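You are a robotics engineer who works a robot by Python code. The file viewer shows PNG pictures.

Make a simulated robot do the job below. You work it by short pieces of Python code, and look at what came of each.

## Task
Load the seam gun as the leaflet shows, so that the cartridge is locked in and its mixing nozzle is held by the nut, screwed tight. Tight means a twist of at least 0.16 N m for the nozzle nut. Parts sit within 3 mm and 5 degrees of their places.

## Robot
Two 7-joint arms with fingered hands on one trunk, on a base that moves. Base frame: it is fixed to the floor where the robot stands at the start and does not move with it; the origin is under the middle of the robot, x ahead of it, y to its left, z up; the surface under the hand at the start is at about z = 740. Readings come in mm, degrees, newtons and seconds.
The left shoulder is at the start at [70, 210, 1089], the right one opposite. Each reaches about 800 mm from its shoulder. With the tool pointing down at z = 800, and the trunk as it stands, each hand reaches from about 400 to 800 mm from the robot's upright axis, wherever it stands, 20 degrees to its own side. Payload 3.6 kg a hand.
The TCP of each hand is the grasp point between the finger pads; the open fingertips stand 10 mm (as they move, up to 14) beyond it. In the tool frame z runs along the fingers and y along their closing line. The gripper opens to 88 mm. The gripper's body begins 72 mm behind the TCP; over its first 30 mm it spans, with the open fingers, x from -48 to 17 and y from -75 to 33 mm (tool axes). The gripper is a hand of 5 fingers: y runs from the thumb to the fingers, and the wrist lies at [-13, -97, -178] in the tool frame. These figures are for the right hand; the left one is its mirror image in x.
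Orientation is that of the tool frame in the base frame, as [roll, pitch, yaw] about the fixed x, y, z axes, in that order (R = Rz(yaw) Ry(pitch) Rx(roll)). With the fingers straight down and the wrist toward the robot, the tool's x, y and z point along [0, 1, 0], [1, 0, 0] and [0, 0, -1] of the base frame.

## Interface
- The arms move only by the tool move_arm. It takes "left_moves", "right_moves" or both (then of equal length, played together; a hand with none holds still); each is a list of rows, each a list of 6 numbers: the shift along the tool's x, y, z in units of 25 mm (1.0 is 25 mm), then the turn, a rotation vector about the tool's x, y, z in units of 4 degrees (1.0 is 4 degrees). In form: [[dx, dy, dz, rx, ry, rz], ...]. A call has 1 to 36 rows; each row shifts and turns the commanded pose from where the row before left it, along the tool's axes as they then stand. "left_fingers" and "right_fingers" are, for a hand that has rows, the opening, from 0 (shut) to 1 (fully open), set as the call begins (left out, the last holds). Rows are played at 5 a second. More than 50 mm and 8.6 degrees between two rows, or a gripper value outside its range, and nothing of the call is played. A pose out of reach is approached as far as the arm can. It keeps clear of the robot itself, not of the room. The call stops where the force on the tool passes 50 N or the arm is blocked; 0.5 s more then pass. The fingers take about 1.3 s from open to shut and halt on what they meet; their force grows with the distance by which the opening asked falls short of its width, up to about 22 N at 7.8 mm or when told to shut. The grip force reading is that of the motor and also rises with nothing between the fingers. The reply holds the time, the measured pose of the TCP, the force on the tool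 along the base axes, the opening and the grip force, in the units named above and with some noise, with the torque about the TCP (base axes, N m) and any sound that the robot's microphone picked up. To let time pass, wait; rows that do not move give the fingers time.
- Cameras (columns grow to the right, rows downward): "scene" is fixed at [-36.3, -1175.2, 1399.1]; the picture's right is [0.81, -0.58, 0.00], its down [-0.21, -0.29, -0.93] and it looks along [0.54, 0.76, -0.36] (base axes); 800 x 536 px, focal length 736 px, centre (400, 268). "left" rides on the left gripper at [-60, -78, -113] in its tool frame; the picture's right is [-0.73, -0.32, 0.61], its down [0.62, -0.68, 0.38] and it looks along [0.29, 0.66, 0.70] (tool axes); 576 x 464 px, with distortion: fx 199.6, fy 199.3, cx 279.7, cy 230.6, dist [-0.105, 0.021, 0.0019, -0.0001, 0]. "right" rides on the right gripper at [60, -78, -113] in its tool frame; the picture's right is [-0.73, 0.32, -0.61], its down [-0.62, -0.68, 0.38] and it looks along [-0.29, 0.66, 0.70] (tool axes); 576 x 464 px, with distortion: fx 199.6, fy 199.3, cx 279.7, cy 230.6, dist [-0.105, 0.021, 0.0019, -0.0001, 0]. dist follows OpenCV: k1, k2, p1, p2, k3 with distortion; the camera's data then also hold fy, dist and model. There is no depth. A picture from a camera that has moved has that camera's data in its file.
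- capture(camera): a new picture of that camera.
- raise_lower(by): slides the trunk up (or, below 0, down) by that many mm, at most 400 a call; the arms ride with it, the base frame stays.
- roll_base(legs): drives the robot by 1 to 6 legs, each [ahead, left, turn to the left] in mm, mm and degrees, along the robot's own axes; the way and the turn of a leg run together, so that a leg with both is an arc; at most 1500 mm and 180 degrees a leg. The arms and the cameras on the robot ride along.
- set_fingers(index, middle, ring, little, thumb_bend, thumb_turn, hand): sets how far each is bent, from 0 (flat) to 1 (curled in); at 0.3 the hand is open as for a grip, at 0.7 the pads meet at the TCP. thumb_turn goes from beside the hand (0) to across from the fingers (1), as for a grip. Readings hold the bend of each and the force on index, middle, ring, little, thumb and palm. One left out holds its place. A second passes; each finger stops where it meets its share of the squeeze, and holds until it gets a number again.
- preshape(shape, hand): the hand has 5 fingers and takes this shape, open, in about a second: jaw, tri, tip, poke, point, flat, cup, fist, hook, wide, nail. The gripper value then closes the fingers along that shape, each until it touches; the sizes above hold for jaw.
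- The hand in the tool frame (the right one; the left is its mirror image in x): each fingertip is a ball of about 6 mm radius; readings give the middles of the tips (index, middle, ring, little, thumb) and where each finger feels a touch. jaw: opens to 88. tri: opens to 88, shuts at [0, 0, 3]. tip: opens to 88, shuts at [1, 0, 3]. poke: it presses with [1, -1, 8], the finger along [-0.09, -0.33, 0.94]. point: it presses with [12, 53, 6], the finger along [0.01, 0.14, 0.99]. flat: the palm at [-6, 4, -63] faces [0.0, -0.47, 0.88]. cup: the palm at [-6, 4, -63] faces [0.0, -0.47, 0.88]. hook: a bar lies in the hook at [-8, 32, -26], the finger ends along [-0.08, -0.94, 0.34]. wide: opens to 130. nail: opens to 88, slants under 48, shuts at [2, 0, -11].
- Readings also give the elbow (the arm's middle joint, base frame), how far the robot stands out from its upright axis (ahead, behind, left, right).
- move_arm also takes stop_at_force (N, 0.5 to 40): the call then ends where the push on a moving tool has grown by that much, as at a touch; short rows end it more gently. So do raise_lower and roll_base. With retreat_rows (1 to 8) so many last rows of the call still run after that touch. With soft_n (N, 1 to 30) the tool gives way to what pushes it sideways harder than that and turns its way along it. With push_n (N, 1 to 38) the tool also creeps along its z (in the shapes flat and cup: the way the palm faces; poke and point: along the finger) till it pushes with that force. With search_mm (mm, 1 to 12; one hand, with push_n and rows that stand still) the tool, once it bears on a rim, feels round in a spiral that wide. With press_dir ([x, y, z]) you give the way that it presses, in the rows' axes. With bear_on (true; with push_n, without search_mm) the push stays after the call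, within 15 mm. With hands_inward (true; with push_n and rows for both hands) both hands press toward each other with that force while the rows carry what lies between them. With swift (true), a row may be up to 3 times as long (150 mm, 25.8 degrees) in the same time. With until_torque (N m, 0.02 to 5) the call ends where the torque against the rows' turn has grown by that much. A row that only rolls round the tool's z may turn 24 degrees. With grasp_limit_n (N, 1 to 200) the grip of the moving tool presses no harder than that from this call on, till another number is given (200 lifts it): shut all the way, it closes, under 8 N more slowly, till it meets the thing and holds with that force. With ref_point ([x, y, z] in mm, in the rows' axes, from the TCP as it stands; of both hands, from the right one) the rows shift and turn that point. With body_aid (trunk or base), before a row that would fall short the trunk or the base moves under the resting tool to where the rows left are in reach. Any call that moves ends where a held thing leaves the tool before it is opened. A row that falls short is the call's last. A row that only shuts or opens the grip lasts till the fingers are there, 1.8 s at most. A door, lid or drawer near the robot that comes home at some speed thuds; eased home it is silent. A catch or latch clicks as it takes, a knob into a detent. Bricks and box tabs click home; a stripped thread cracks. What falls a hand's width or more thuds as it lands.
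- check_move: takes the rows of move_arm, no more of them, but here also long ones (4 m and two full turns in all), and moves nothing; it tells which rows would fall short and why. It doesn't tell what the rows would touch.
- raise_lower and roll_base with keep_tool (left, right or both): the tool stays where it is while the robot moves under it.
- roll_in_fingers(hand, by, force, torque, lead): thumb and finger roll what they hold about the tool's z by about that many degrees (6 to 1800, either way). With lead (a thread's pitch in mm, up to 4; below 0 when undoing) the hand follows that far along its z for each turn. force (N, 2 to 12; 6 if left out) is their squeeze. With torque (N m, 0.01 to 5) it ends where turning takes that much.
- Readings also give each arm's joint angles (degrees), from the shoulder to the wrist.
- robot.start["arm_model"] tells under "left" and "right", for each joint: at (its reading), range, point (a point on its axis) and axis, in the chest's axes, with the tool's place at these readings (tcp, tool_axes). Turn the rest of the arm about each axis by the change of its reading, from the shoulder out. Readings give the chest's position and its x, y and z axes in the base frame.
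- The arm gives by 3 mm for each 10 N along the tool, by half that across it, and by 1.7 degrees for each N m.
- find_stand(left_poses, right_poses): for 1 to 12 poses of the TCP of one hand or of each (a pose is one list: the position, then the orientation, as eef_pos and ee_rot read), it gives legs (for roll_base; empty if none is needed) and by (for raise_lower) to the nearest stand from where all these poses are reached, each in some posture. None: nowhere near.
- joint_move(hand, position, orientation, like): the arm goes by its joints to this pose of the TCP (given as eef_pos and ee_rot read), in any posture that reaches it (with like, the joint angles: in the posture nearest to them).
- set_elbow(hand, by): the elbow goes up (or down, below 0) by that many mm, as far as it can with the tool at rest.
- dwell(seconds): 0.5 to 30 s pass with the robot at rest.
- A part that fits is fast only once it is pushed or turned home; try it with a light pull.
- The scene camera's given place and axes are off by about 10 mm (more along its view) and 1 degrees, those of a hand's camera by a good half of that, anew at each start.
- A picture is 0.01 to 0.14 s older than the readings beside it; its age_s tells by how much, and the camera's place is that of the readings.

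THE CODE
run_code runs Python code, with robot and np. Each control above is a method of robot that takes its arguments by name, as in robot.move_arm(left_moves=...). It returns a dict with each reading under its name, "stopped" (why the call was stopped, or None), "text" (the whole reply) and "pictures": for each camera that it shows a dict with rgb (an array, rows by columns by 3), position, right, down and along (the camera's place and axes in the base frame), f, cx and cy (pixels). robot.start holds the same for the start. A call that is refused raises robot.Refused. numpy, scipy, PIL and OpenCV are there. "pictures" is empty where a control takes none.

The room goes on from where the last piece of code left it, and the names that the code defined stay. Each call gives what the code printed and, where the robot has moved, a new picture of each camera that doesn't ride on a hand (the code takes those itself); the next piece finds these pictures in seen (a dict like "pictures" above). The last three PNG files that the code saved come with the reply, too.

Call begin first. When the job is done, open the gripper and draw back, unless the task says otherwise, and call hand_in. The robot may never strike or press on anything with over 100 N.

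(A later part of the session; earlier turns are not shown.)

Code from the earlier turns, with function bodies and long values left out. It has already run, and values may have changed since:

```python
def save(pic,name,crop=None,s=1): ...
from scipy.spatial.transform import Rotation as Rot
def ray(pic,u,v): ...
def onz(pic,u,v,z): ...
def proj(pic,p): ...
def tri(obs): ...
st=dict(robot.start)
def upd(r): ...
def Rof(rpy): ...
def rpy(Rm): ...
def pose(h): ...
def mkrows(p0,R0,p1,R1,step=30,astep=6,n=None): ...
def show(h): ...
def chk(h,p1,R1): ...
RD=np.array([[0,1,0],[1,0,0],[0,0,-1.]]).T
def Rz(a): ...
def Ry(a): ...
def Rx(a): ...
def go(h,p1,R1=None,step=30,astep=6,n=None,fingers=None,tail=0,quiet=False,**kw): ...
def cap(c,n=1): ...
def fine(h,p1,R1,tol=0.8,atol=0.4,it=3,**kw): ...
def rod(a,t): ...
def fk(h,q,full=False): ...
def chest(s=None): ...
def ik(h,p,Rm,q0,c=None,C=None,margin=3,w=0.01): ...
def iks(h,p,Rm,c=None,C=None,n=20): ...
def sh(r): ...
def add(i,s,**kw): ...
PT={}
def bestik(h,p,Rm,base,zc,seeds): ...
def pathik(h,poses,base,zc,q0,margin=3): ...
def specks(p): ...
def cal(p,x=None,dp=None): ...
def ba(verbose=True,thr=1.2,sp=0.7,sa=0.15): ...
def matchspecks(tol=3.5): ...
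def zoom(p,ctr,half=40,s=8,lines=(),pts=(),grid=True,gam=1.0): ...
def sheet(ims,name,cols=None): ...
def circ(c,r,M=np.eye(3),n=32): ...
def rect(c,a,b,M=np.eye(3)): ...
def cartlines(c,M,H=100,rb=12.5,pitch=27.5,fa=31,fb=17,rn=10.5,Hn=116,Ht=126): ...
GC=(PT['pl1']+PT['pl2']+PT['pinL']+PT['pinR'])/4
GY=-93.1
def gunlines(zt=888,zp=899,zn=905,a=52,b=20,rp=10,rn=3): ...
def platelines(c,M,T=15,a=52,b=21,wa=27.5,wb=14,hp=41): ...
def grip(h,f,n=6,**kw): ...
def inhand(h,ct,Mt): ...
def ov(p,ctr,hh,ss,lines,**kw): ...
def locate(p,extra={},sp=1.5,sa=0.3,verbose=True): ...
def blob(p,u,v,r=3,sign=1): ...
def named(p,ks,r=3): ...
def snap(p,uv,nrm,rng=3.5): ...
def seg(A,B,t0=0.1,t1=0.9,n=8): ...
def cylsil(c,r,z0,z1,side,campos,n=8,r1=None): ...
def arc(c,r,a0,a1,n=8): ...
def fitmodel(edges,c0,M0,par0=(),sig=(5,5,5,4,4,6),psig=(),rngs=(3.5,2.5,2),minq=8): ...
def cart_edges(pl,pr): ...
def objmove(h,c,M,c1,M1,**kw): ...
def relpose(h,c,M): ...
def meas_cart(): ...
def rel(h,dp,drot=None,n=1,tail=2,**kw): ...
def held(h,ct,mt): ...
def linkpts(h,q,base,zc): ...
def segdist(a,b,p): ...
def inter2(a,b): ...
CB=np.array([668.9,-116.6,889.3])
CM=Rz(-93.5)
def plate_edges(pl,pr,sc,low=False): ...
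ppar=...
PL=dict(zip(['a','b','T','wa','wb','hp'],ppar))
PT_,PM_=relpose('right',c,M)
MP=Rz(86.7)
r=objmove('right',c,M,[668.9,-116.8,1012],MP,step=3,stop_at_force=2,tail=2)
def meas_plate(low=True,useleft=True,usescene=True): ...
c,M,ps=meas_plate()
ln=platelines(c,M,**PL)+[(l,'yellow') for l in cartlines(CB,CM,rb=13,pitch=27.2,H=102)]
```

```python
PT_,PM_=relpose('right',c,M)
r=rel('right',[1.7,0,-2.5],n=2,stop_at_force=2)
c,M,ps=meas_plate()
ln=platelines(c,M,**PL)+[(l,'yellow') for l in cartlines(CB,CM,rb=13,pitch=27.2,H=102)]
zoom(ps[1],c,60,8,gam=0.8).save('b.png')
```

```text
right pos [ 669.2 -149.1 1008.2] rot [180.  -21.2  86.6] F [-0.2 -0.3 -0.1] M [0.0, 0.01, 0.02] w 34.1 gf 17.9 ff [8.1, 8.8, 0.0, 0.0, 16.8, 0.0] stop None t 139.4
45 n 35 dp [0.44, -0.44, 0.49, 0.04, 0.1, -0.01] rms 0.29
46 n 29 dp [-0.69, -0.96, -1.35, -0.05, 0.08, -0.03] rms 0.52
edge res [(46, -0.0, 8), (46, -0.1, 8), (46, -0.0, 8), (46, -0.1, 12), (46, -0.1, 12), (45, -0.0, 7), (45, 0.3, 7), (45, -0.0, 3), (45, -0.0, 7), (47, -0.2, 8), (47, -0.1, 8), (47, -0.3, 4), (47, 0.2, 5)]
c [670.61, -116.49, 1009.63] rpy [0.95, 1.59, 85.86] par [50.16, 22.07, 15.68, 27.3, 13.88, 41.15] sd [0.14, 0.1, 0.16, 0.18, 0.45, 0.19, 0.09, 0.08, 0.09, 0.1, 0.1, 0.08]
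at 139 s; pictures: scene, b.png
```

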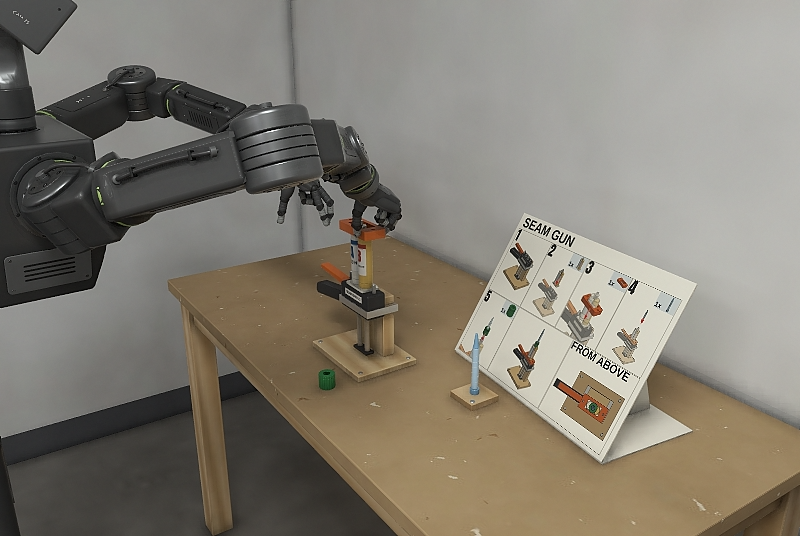

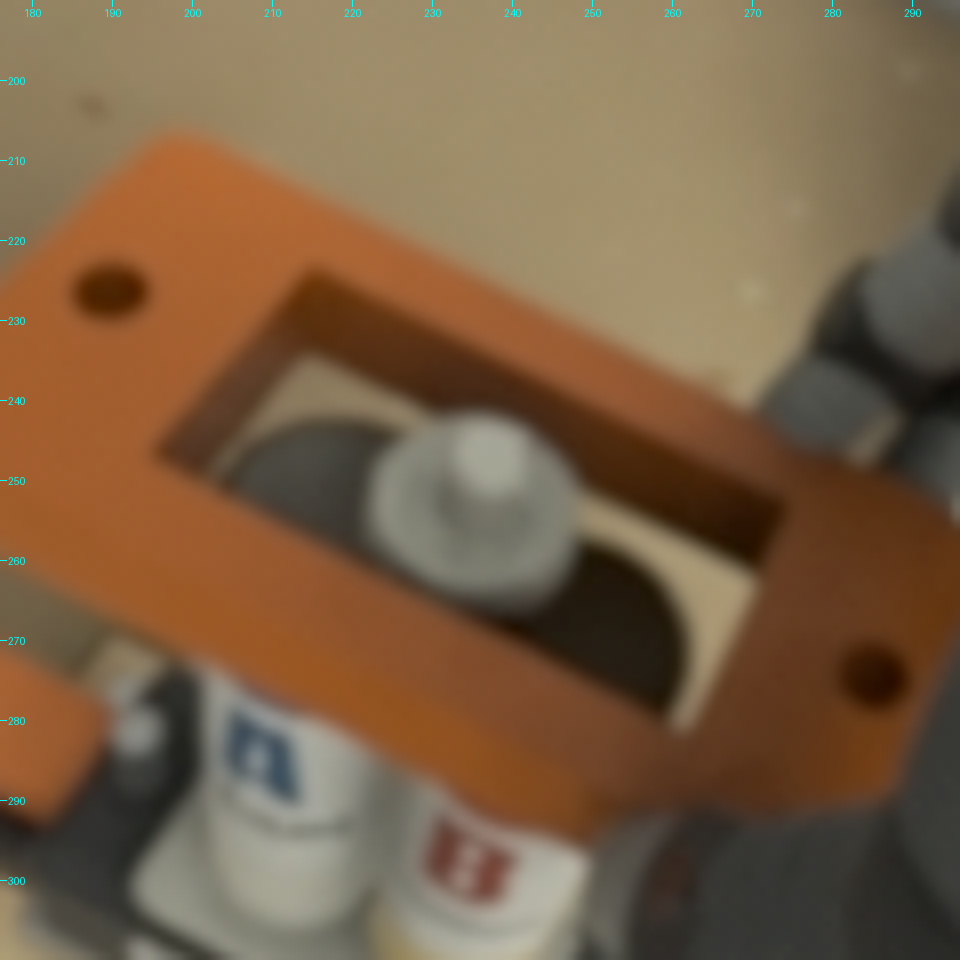

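```python
PT_,PM_=relpose('right',c,M)
r=objmove('right',c,M,[669.3,-116.6,1009.5],MP,n=2,stop_at_force=2,tail=2);sh(r)
c,M,ps=meas_plate()
zoom(ps[1],c,60,8,gam=0.8).save('b.png')
```

```text
right pos [ 669.1 -148.9 1007.1] rot [178.9 -22.9  88. ] F [-0.2  1.  -0.2] M [-0.01, 0.04, 0.03] w 34.1 gf 17.5 ff [8.0, 8.8, 0.0, 0.0, 16.8, 0.0] stop None t 140.4
48 n 35 dp [0.57, -0.47, 0.53, 0.05, 0.08, -0.01] rms 0.27
49 n 29 dp [0.33, 0.32, -0.0, 0.02, -0.04, 0.05] rms 0.43
edge res [(49, -0.1, 8), (49, -0.0, 8), (49, -0.0, 7), (49, -0.1, 12), (49, -0.1, 12), (48, -0.1, 6), (48, 0.3, 6), (48, 0.4, 3), (48, -0.1, 7), (50, -0.2, 8), (50, -0.1, 8), (50, -0.4, 4), (50, 0.1, 5)]
c [669.58, -116.12, 1009.37] rpy [-0.41, -0.26, 86.92] par [50.15, 22.08, 15.67, 27.3, 13.88, 41.14] sd [0.14, 0.1, 0.16, 0.18, 0.47, 0.19, 0.09, 0.08, 0.09, 0.1, 0.1, 0.08]
at 140 s; pictures: scene, b.png
```

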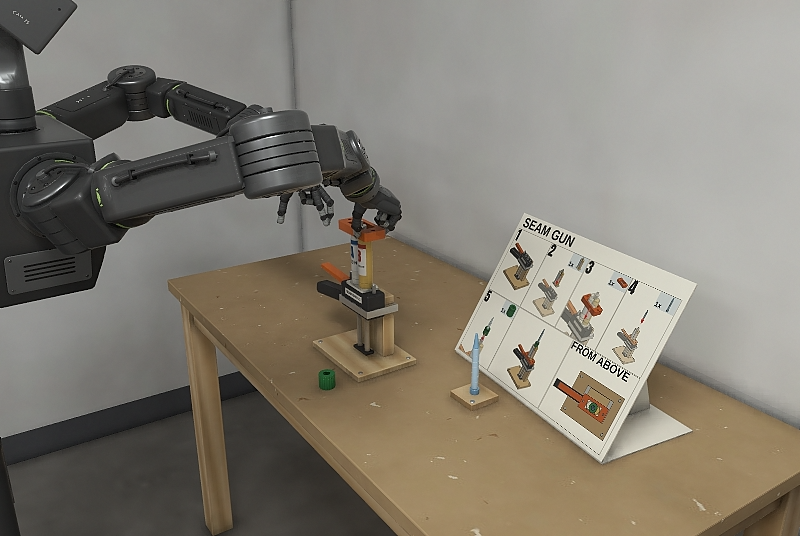

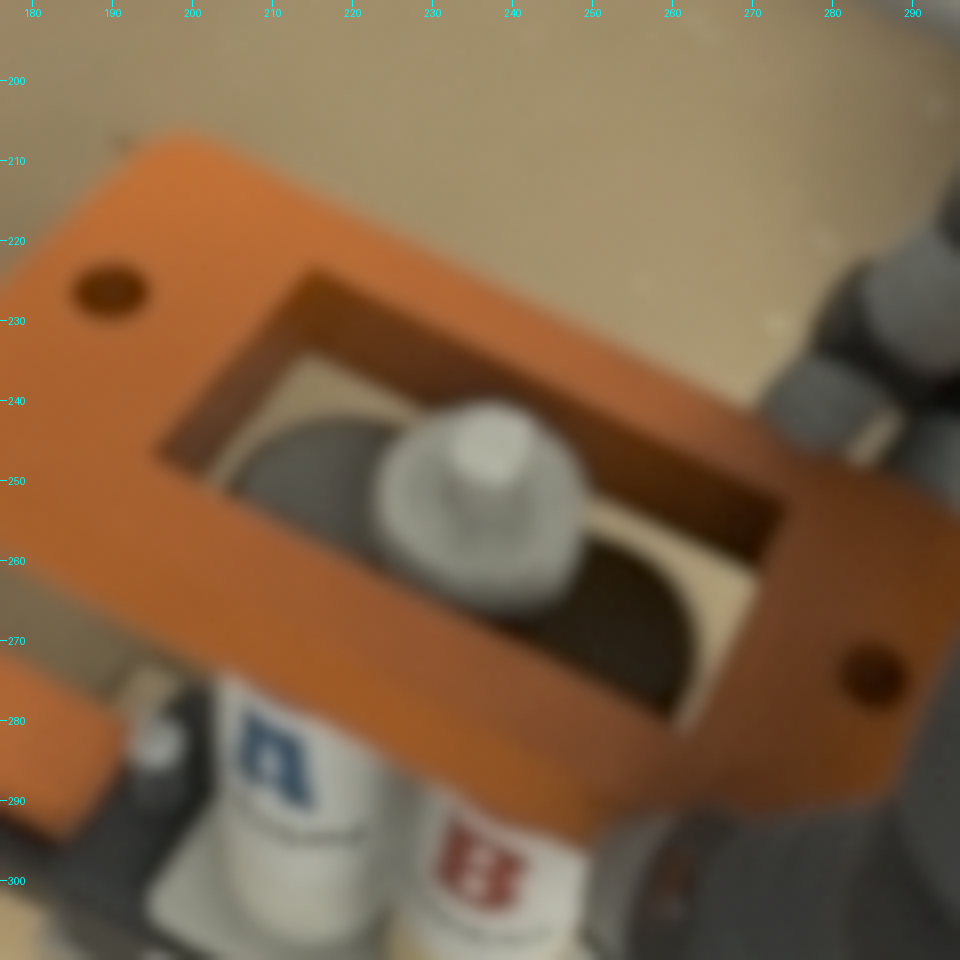

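```python
PT_,PM_=relpose('right',c,M)
r=rel('right',[-0.3,-0.2,-12],n=10,stop_at_force=2);print(st.get('right_mean force'));sh(r)
c,M,ps=meas_plate()
zoom(ps[1],c,60,8,gam=0.8).save('b.png')
sheet([zoom(ps[0],c,70,5),zoom(ps[2],c,35,10)],'c.png')
```

```text
right pos [ 666.6 -147.9  996. ] rot [178.9 -22.9  88. ] F [ 0.1 -0.5 -1.2] M [0.02, 0.03, -0.01] w 34.1 gf 17.8 ff [8.6, 9.4, 0.1, 0.1, 18.0, 0.0] stop None t 143.0
[-0.11, -0.69, -0.03]
51 n 37 dp [0.38, -0.39, 0.54, 0.04, 0.09, -0.02] rms 0.26
52 n 28 dp [-0.18, -0.39, -1.15, 0.02, -0.02, 0.05] rms 0.44
edge res [(52, -0.1, 8), (52, 0.0, 8), (52, 0.1, 8), (52, -0.2, 12), (52, -0.2, 12), (51, -0.1, 8), (51, 0.4, 8), (51, -0.2, 4), (51, -0.1, 8), (53, -0.2, 8), (53, -0.1, 8), (53, -0.4, 4), (53, 0.1, 5)]
c [667.4, -115.25, 997.71] rpy [-0.97, -0.46, 88.07] par [50.09, 22.06, 15.66, 27.3, 13.88, 41.14] sd [0.14, 0.11, 0.16, 0.19, 0.45, 0.19, 0.12, 0.08, 0.09, 0.1, 0.1, 0.08]
at 143 s; pictures: scene, b.png, c.png
```

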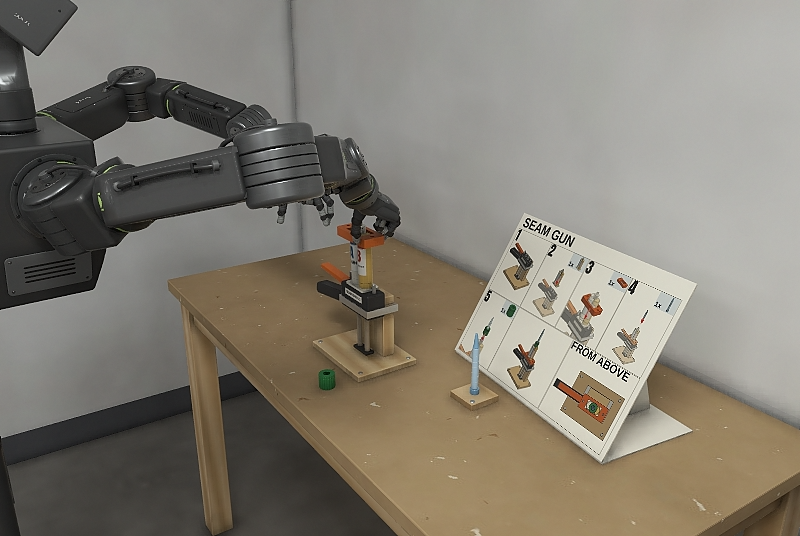

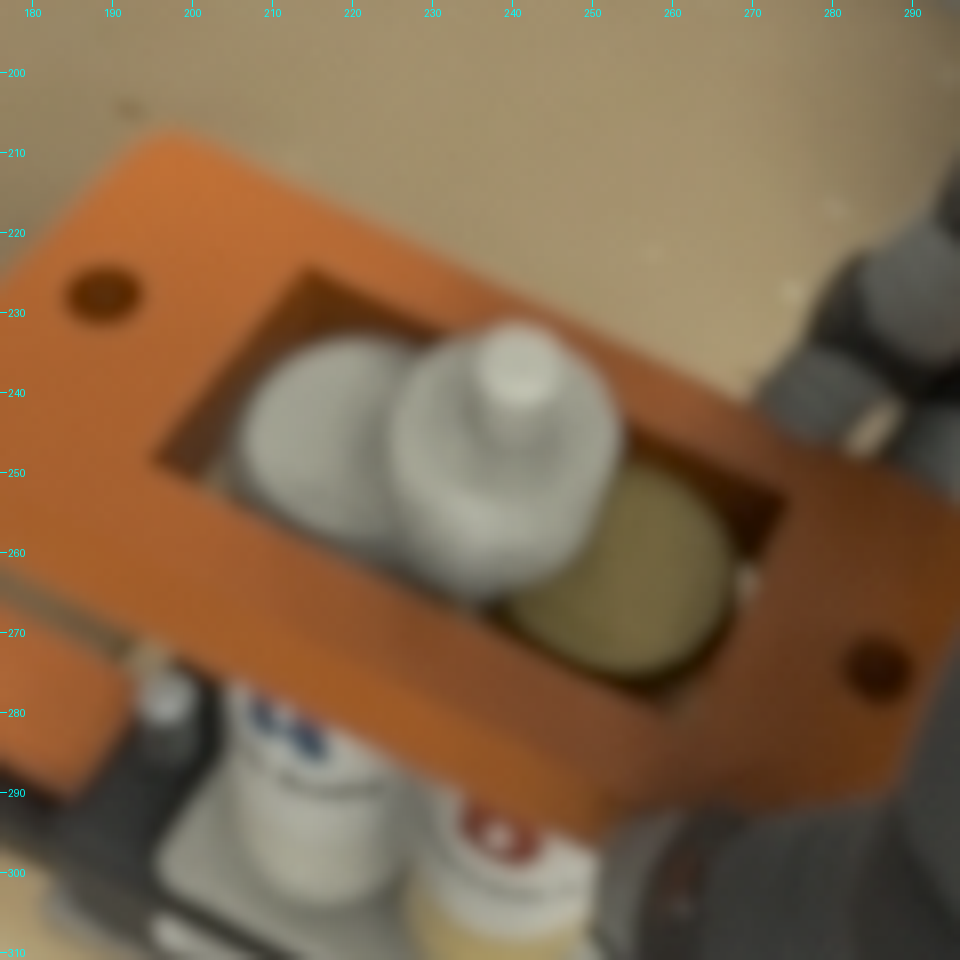

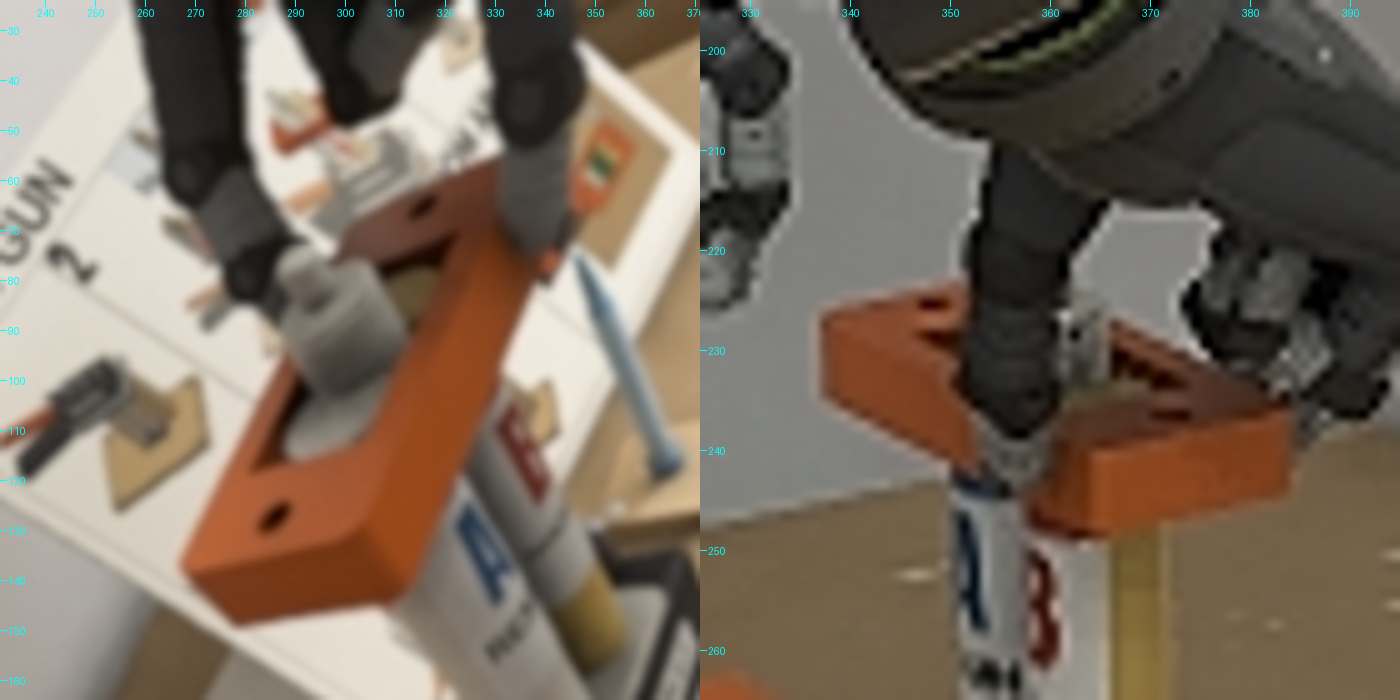

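```python
MP=Rz(86.9)
for zt in (980,960,940,926):
    PT_,PM_=relpose('right',c,M)
    tgt=np.array([668.7,-117.0,zt]);tgt[:2]=c[:2]+0.8*(tgt[:2]-c[:2])
    r=objmove('right',c,M,tgt,MP,step=2.5,stop_at_force=3,tail=2);sh(r);print(st.get('right_mean force'),st['right_touch'])
    c,M,ps=meas_plate()
    if r['stopped'] or np.abs(rpy(M)[:2]).max()>3: break
zoom(ps[1],c,100,5,gam=0.8).save('b.png')
sheet([zoom(ps[0],c,70,5),zoom(ps[2],c,35,10)],'c.png')
```

```text
right pos [ 666.2 -149.5  976.7] rot [-179.7  -22.4   86.3] F [ 0.3 -0.3  0.6] M [0.0, 0.02, -0.02] w 34.3 gf 18.0 ff [8.9, 9.6, 0.0, 0.1, 18.2, 0.0] stop None t 145.2
[0.09, -0.03, 0.21] [[7.4, 21.1, 4.0], [-7.1, 20.8, 2.7], None, None, [1.1, -23.4, 1.7]]
54 n 36 dp [0.41, -0.36, 0.6, 0.04, 0.11, -0.01] rms 0.26
55 n 35 dp [-0.89, 0.26, -0.58, -0.03, -0.0, 0.0] rms 0.49
edge res [(55, -0.1, 4), (55, 0.0, 8), (55, -0.8, 3), (55, -0.2, 12), (55, -0.2, 12), (54, 0.0, 8), (54, 0.4, 8), (54, -0.1, 3), (54, -0.1, 7), (56, -0.2, 8), (56, -0.1, 8), (56, -0.3, 4), (56, 0.1, 5)]
c [668.11, -117.45, 979.06] rpy [0.95, 0.62, 85.75] par [50.12, 22.11, 15.68, 27.3, 13.88, 41.12] sd [0.15, 0.11, 0.17, 0.2, 0.55, 0.2, 0.11, 0.1, 0.09, 0.1, 0.1, 0.09]
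right pos [ 666.8 -149.4  959. ] rot [179.1 -23.1  87.8] F [0.1 0.  0.7] M [-0.02, 0.01, -0.02] w 34.4 gf 18.1 ff [8.8, 9.3, 0.1, 0.1, 18.1, 0.0] stop None t 147.4
[0.34, -0.01, -0.14] [[7.6, 20.5, 2.2], [-7.5, 20.9, 3.0], None, None, [0.5, -22.9, 1.5]]
57 n 36 dp [0.47, -0.4, 0.59, 0.05, 0.1, -0.01] rms 0.31
58 n 33 dp [0.09, -0.24, -0.18, 0.12, 0.04, -0.02] rms 0.44
edge res [(58, 0.6, 2), (58, -0.0, 8), (58, -0.1, 5), (58, -0.3, 12), (58, -0.1, 12), (57, 0.2, 8), (57, 0.4, 8), (57, -0.3, 4), (57, -0.1, 8), (59, -0.2, 8), (59, -0.1, 8), (59, -0.2, 4), (59, 0.0, 5)]
c [668.82, -118.22, 961.96] rpy [-0.36, -0.54, 86.76] par [50.12, 22.1, 15.66, 27.3, 13.88, 41.14] sd [0.15, 0.11, 0.17, 0.2, 0.61, 0.21, 0.1, 0.09, 0.1, 0.1, 0.1, 0.09]
right pos [ 668.8 -148.1  936.1] rot [179.6 -22.8  88. ] F [-0.2 -0.7 -0.1] M [-0.01, 0.0, 0.02] w 34.4 gf 17.8 ff [8.2, 8.8, 0.1, 0.0, 17.0, 0.0] stop None t 149.9
[-0.01, 0.23, -0.23] [[7.1, 21.2, 2.5], [-7.6, 21.3, 3.2], None, None, [-1.5, -23.5, 2.0]]
60 n 34 dp [0.37, -0.36, 0.74, 0.04, 0.12, -0.02] rms 0.31
61 n 29 dp [-1.02, 0.42, -0.3, -0.01, 0.04, 0.07] rms 0.38
edge res [(61, -1.5, 3), (61, 0.1, 7), (61, -0.3, 6), (61, -0.2, 12), (61, -0.1, 12), (60, 0.0, 8), (60, 0.2, 8), (60, -0.2, 4), (60, 0.0, 8), (62, -0.2, 8), (62, -0.0, 8), (62, -0.2, 4), (62, 0.1, 5)]
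c [668.64, -116.2, 937.5] rpy [-0.52, -0.44, 89.03] par [50.1, 22.07, 15.7, 27.3, 13.88, 41.17] sd [0.15, 0.11, 0.17, 0.21, 0.65, 0.2, 0.12, 0.09, 0.1, 0.1, 0.1, 0.08]
right pos [ 668.3 -148.9  925.9] rot [-179.7  -22.1   85.7] F [-0.5 -0.5  0. ] M [-0.02, 0.03, 0.0] w 34.4 gf 17.6 ff [8.3, 8.5, 0.0, 0.0, 17.1, 0.0] stop None t 151.5
[-0.68, -0.28, -0.87] [[8.1, 20.8, 3.0], [-8.1, 21.5, 2.6], None, None, [-0.3, -22.7, 1.8]]
63 n 36 dp [0.36, -0.36, 0.75, 0.05, 0.12, -0.02] rms 0.33
64 n 27 dp [0.12, 0.71, -1.12, -0.01, 0.03, -0.02] rms 0.43
edge res [(64, -1.0, 3), (64, 0.0, 7), (64, -0.1, 7), (64, -0.2, 12), (64, -0.1, 12), (63, -0.2, 8), (63, -0.1, 8), (63, -0.1, 4), (63, 0.1, 7), (65, 0.2, 7), (65, -0.1, 8), (65, -0.2, 4), (65, 0.1, 5)]
c [669.37, -116.3, 926.73] rpy [1.11, 0.11, 85.56] par [50.15, 22.09, 15.73, 27.3, 13.88, 41.17] sd [0.15, 0.1, 0.18, 0.22, 0.7, 0.21, 0.09, 0.09, 0.11, 0.1, 0.1, 0.08]
at 152 s; pictures: scene, b.png, c.png
```

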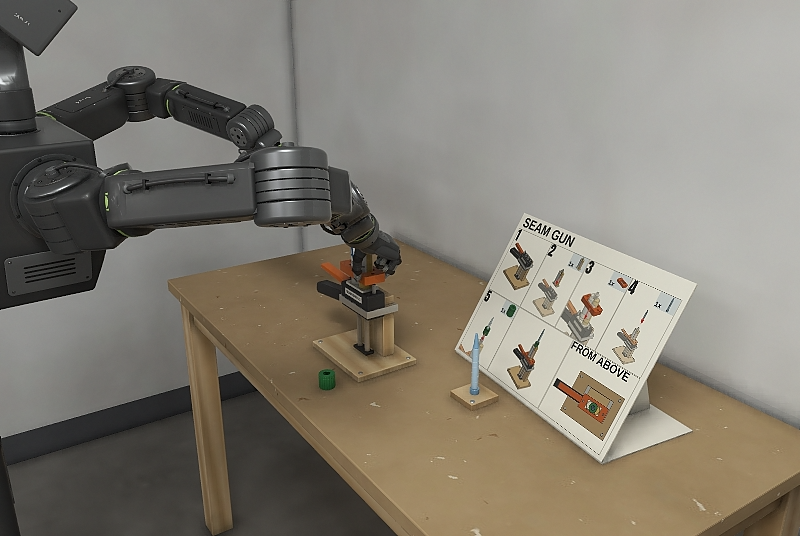

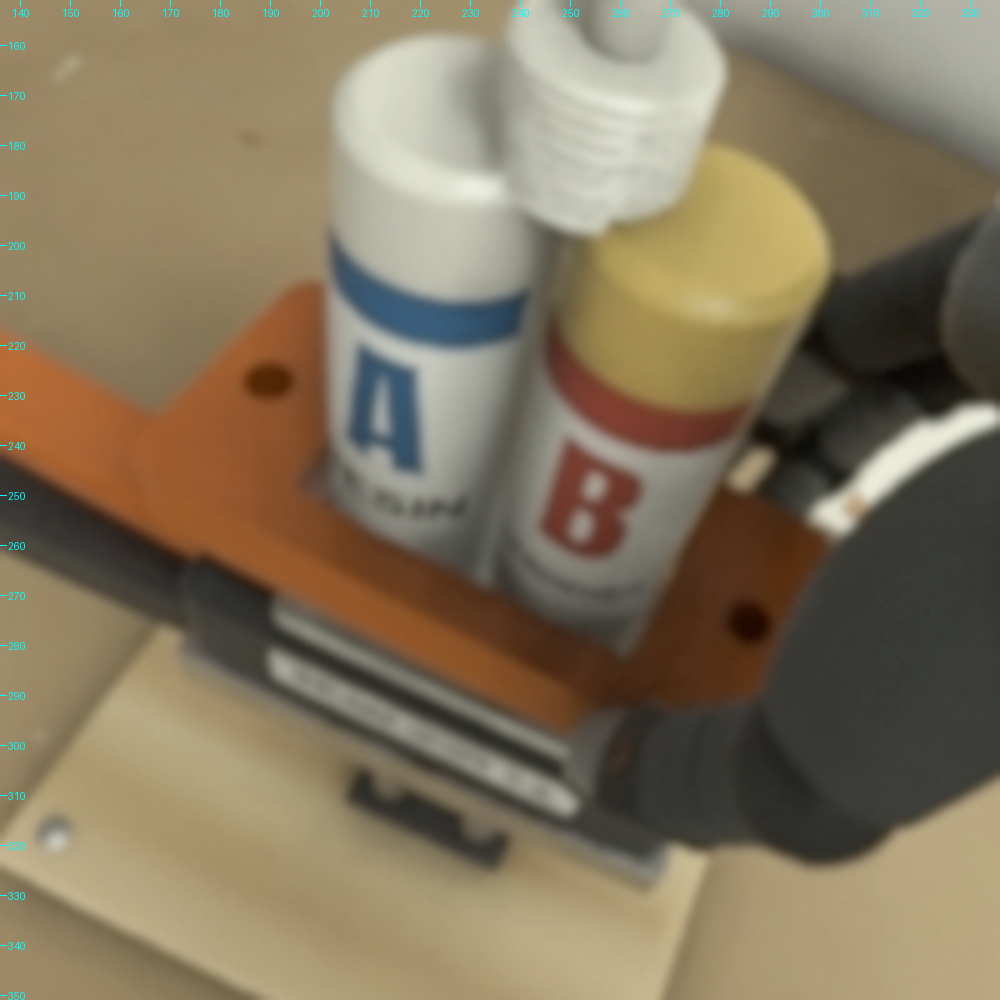

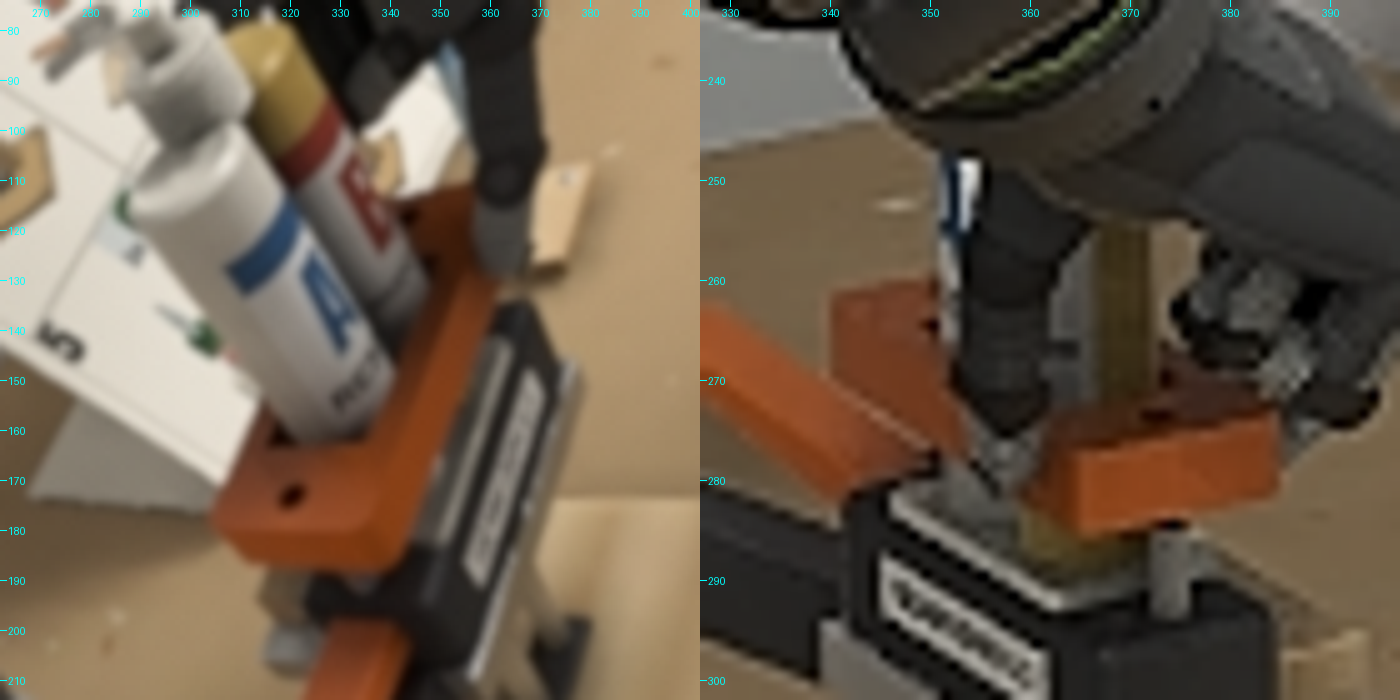

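```python
def blend(c,M,c1,M1,g):
    return c+g*(np.array(c1)-c),Rot.from_rotvec(g*Rot.from_matrix(M1@M.T).as_rotvec()).as_matrix()@M
def holeerr(c,M):
    e=[(c+M@np.array([s*41.2,0,-15.7]))-PT[k] for s,k in ((1,'pinL'),(-1,'pinR'))];print('hole-pin',np.round(e,2).tolist());return np.array(e)
for it in range(3):
    PT_,PM_=relpose('right',c,M)
    c1,M1=blend(c,M,[668.75,-117.4,923.5],MP,0.6)
    r=objmove('right',c,M,c1,M1,n=2,stop_at_force=2.5,tail=2);sh(r)
    c,M,ps=meas_plate();e=holeerr(c,M)
    if r['stopped'] or np.abs(e[:,:2]).max()<0.55: break
sheet([zoom(ps[0],c,70,5),zoom(ps[2],c,35,10)],'c.png')
```

```text
right pos [ 668.2 -149.8  923.6] rot [179.4 -22.4  86.5] F [-0.3 -1.  -1.1] M [-0.02, 0.01, -0.03] w 34.2 gf 17.9 ff [8.2, 9.3, 0.0, 0.0, 17.5, 0.1] stop None t 152.5
66 n 34 dp [0.39, -0.39, 0.62, 0.04, 0.1, -0.02] rms 0.32
67 n 26 dp [-0.47, 0.45, 0.57, 0.01, -0.01, 0.08] rms 0.4
edge res [(67, 0.4, 3), (67, -0.1, 7), (67, -0.4, 5), (67, -0.2, 12), (67, -0.1, 12), (66, -0.1, 8), (66, -0.2, 8), (66, -0.4, 4), (66, 0.2, 7), (68, -0.3, 6), (68, -0.1, 8), (68, -0.3, 4), (68, 0.2, 5)]
c [668.83, -116.67, 925.52] rpy [-0.82, -0.27, 87.28] par [50.17, 22.15, 15.76, 27.3, 13.88, 41.17] sd [0.16, 0.1, 0.18, 0.22, 0.72, 0.2, 0.09, 0.11, 0.13, 0.1, 0.1, 0.08]
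hole-pin [[-0.02, 0.71, 5.09], [0.56, 0.81, 4.2]]
right pos [ 667.7 -151.1  922.9] rot [179.8 -21.9  86.4] F [ 0.7  0.3 -0.7] M [-0.02, 0.0, 0.02] w 34.2 gf 17.8 ff [8.3, 9.3, 0.0, 0.0, 17.3, 0.0] stop None t 153.5
69 n 37 dp [0.4, -0.33, 0.61, 0.06, 0.11, -0.02] rms 0.32
70 n 26 dp [-0.68, -0.66, -0.08, -0.04, -0.0, 0.08] rms 0.44
edge res [(70, 1.6, 1), (70, 0.1, 7), (70, -0.1, 8), (70, -0.2, 12), (70, 0.0, 12), (69, -0.5, 4), (69, -0.2, 8), (69, -0.3, 4), (69, 0.2, 7), (71, -0.2, 7), (71, -0.1, 8), (71, -0.1, 4), (71, 0.1, 5)]
c [667.88, -118.19, 924.62] rpy [-0.09, 0.01, 87.0] par [50.17, 22.19, 15.77, 27.3, 13.88, 41.17] sd [0.16, 0.1, 0.19, 0.22, 0.73, 0.21, 0.09, 0.14, 0.15, 0.1, 0.1, 0.08]
hole-pin [[-0.97, -0.88, 3.99], [-0.79, -0.76, 3.5]]
right pos [ 667.8 -148.2  921.5] rot [179.9 -21.9  86.3] F [ 0.2 -0.2 -0.4] M [-0.01, -0.01, 0.02] w 34.3 gf 18.5 ff [8.3, 8.7, 0.0, 0.0, 17.4, 0.0] stop None t 154.5
72 n 37 dp [0.42, -0.44, 0.68, 0.04, 0.1, -0.02] rms 0.26
73 n 26 dp [-1.18, -0.52, 0.75, -0.03, -0.08, 0.13] rms 0.41
edge res [(73, 1.2, 2), (73, 0.1, 7), (73, -0.5, 5), (73, -0.2, 12), (73, -0.1, 12), (72, 0.1, 7), (72, -0.2, 8), (72, -0.4, 4), (72, 0.2, 7), (74, -0.2, 7), (74, -0.1, 7), (74, -0.1, 4), (74, 0.1, 5)]
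c [669.45, -117.07, 923.57] rpy [-0.35, 0.35, 86.54] par [50.14, 22.18, 15.76, 27.3, 13.88, 41.16] sd [0.16, 0.1, 0.19, 0.23, 0.76, 0.21, 0.1, 0.13, 0.13, 0.1, 0.1, 0.08]
hole-pin [[1.01, 0.12, 2.7], [0.51, 0.28, 2.69]]
at 155 s; pictures: scene, c.png
```

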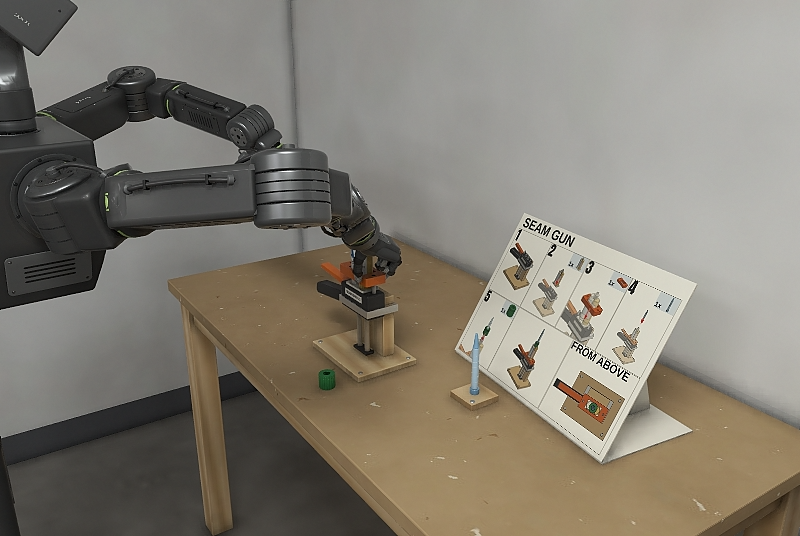

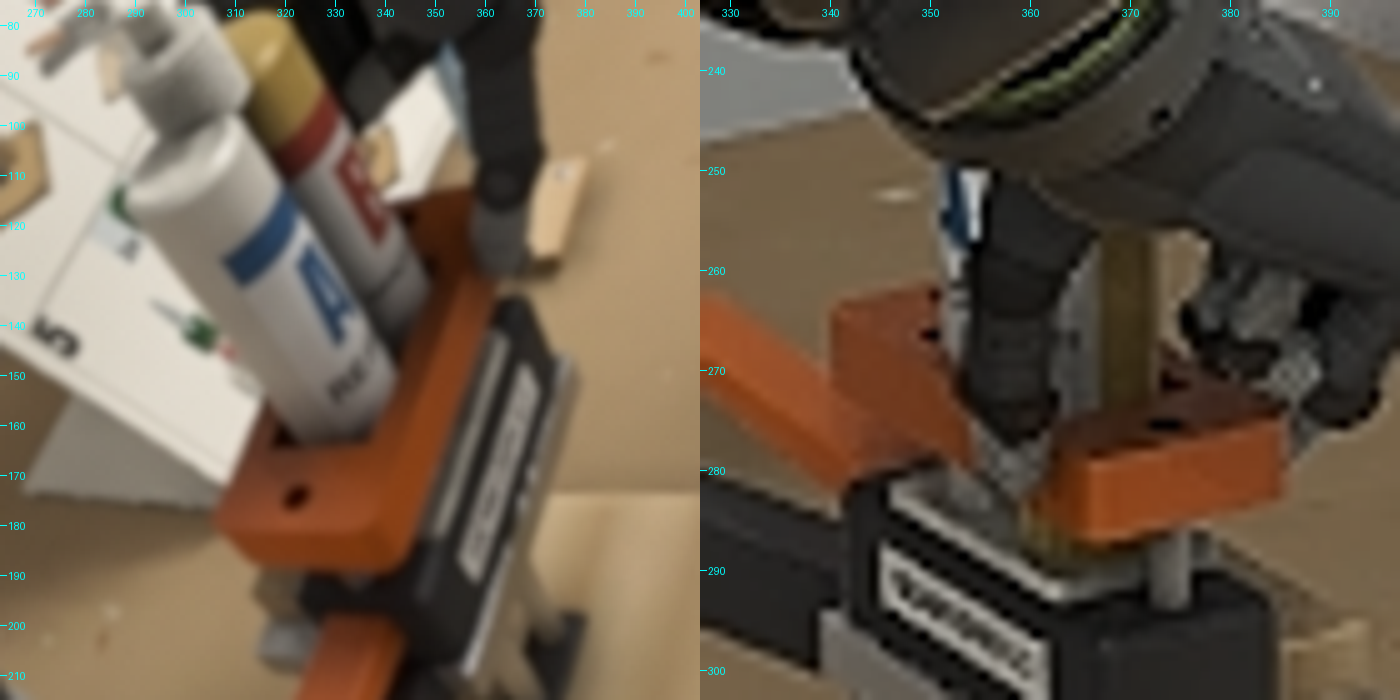

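```python
PT_,PM_=relpose('right',c,M)
r=rel('right',[-0.4,-0.1,-9],n=12,stop_at_force=3);print(st.get('right_mean force'));sh(r)
c,M,ps=meas_plate();e=holeerr(c,M)
zoom(ps[1],c,100,5,gam=0.8).save('b.png')
sheet([zoom(ps[0],c,70,5),zoom(ps[2],c,35,10)],'c.png')
```

```text
right pos [ 668.7 -149.   912.4] rot [179.9 -21.9  86.3] F [ 1.  -0.6 -0.2] M [-0.02, 0.0, 0.03] w 34.2 gf 18.5 ff [8.5, 10.0, 0.0, 0.1, 17.5, 0.0] stop None t 157.5
[0.34, 0.48, -0.41]
75 n 36 dp [0.56, -0.33, 0.59, 0.05, 0.09, -0.01] rms 0.33
76 n 23 dp [-1.24, 0.93, -0.48, -0.02, 0.15, -0.02] rms 0.41
edge res [(76, 0.0, 2), (76, 0.0, 8), (76, 0.0, 8), (76, -0.1, 12), (76, 0.0, 12), (75, -0.6, 8), (75, -0.0, 8), (75, -0.0, 4), (75, 0.1, 7), (77, -0.4, 5), (77, -0.2, 8), (77, -0.3, 4), (77, 0.2, 5)]
c [668.65, -117.09, 914.06] rpy [-0.11, -0.11, 87.38] par [50.15, 22.21, 15.8, 27.3, 13.88, 41.17] sd [0.17, 0.1, 0.2, 0.24, 0.71, 0.21, 0.09, 0.14, 0.17, 0.1, 0.1, 0.08]
hole-pin [[-0.46, 0.27, -6.48], [0.26, 0.35, -7.15]]
at 158 s; pictures: scene, b.png, c.png
```

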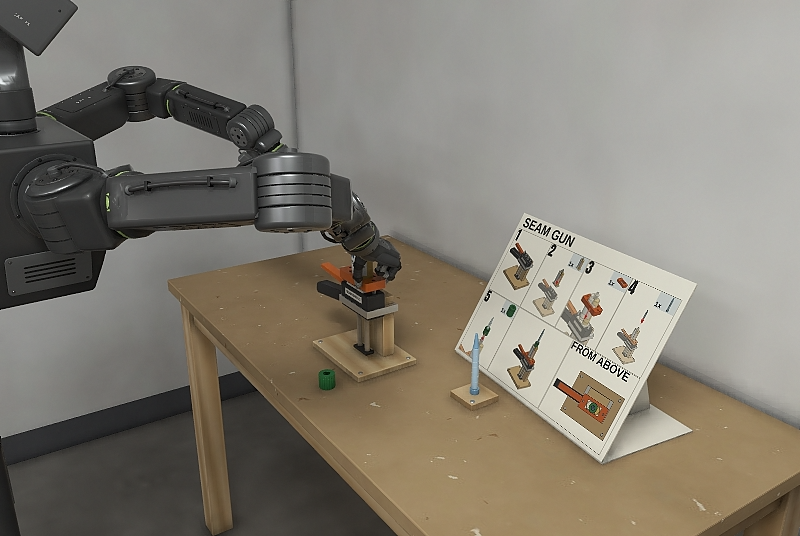

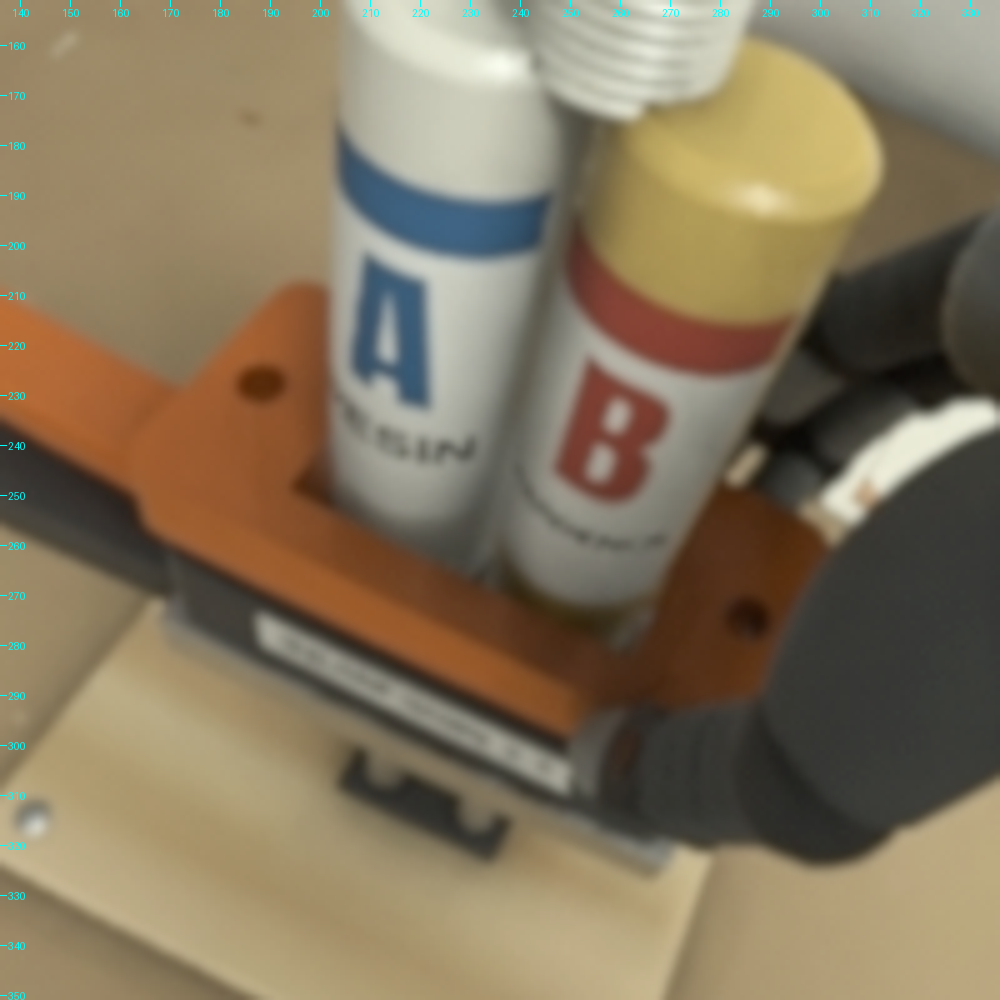

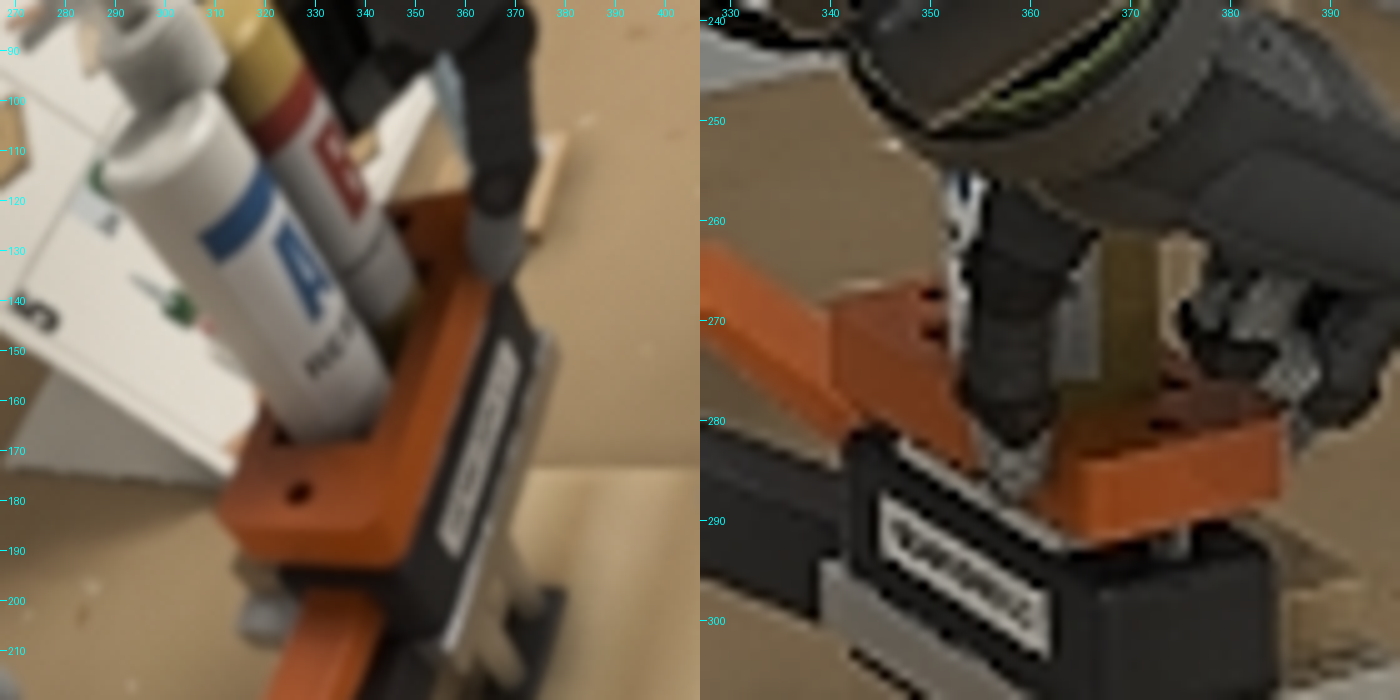

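```python
PT_,PM_=relpose('right',c,M)
r=rel('right',[0,0,-9],n=14,stop_at_force=3);print(st.get('right_mean force'));sh(r)
c,M,ps=meas_plate();e=holeerr(c,M)
zoom(ps[1],c,100,5,gam=0.8).save('b.png')
sheet([zoom(ps[0],c,70,5),zoom(ps[2],c,35,10)],'c.png')
print([l for l in r['text'].split('\n') if not l.startswith(('left_','right_'))])
```

```text
right pos [ 668.1 -149.   906.4] rot [179.9 -22.   86.2] F [-0.7  0.2  0.2] M [-0.02, -0.04, 0.09] w 34.4 gf 17.8 ff [8.1, 9.9, 0.0, 0.0, 18.2, 0.1] stop stopped in row 13 (right hand): the force on the tool changed by as much as was asked; the commanded pose now lies on the row's line, as far along as the tool got t 160.7
[0.34, 0.48, -0.41]
['heard: snap']
78 n 35 dp [0.52, -0.35, 0.56, 0.06, 0.08, -0.01] rms 0.28
79 n 22 dp [-0.84, -0.61, -0.52, -0.01, 0.08, 0.12] rms 0.4
edge res [(79, -1.2, 1), (79, -0.0, 8), (79, 0.0, 8), (79, -0.5, 12), (79, -0.6, 11), (78, -0.1, 8), (78, 0.1, 8), (78, -0.3, 4), (78, 0.1, 8), (80, -0.6, 7), (80, -0.2, 8), (80, -0.2, 4), (80, 0.3, 5)]
c [669.22, -116.78, 909.18] rpy [0.13, -0.3, 87.06] par [50.13, 22.09, 15.75, 27.3, 13.88, 41.16] sd [0.18, 0.13, 0.21, 0.25, 0.77, 0.24, 0.11, 0.09, 0.12, 0.1, 0.1, 0.09]
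hole-pin [[0.27, 0.62, -11.23], [0.54, 0.73, -12.16]]
['time_s: 160.7', "right joints allow a turn about the tool's z of: [120.0, -20.0]", 'trunk travel left (down, up): [-678.0, 262.0]', 'robot x, y, heading: [104.4, 28.3, -0.0]', 'stands out: [620.0, 267.0, 414.0, 517.0]', 'chest position: [104.7, 26.6, 1141.7]', 'chest axes: [[1.0, -0.004, -0.0029], [0.004, 1.0, 0.0005], [0.0029, -0.0005, 1.0]]', 'heard: snap', "stopped in row 13 (right hand): the force on the tool changed by as much as was asked; the commanded pose now lies on the row's line, as far along as the tool got"]
at 161 s; pictures: scene, b.png, c.png
```

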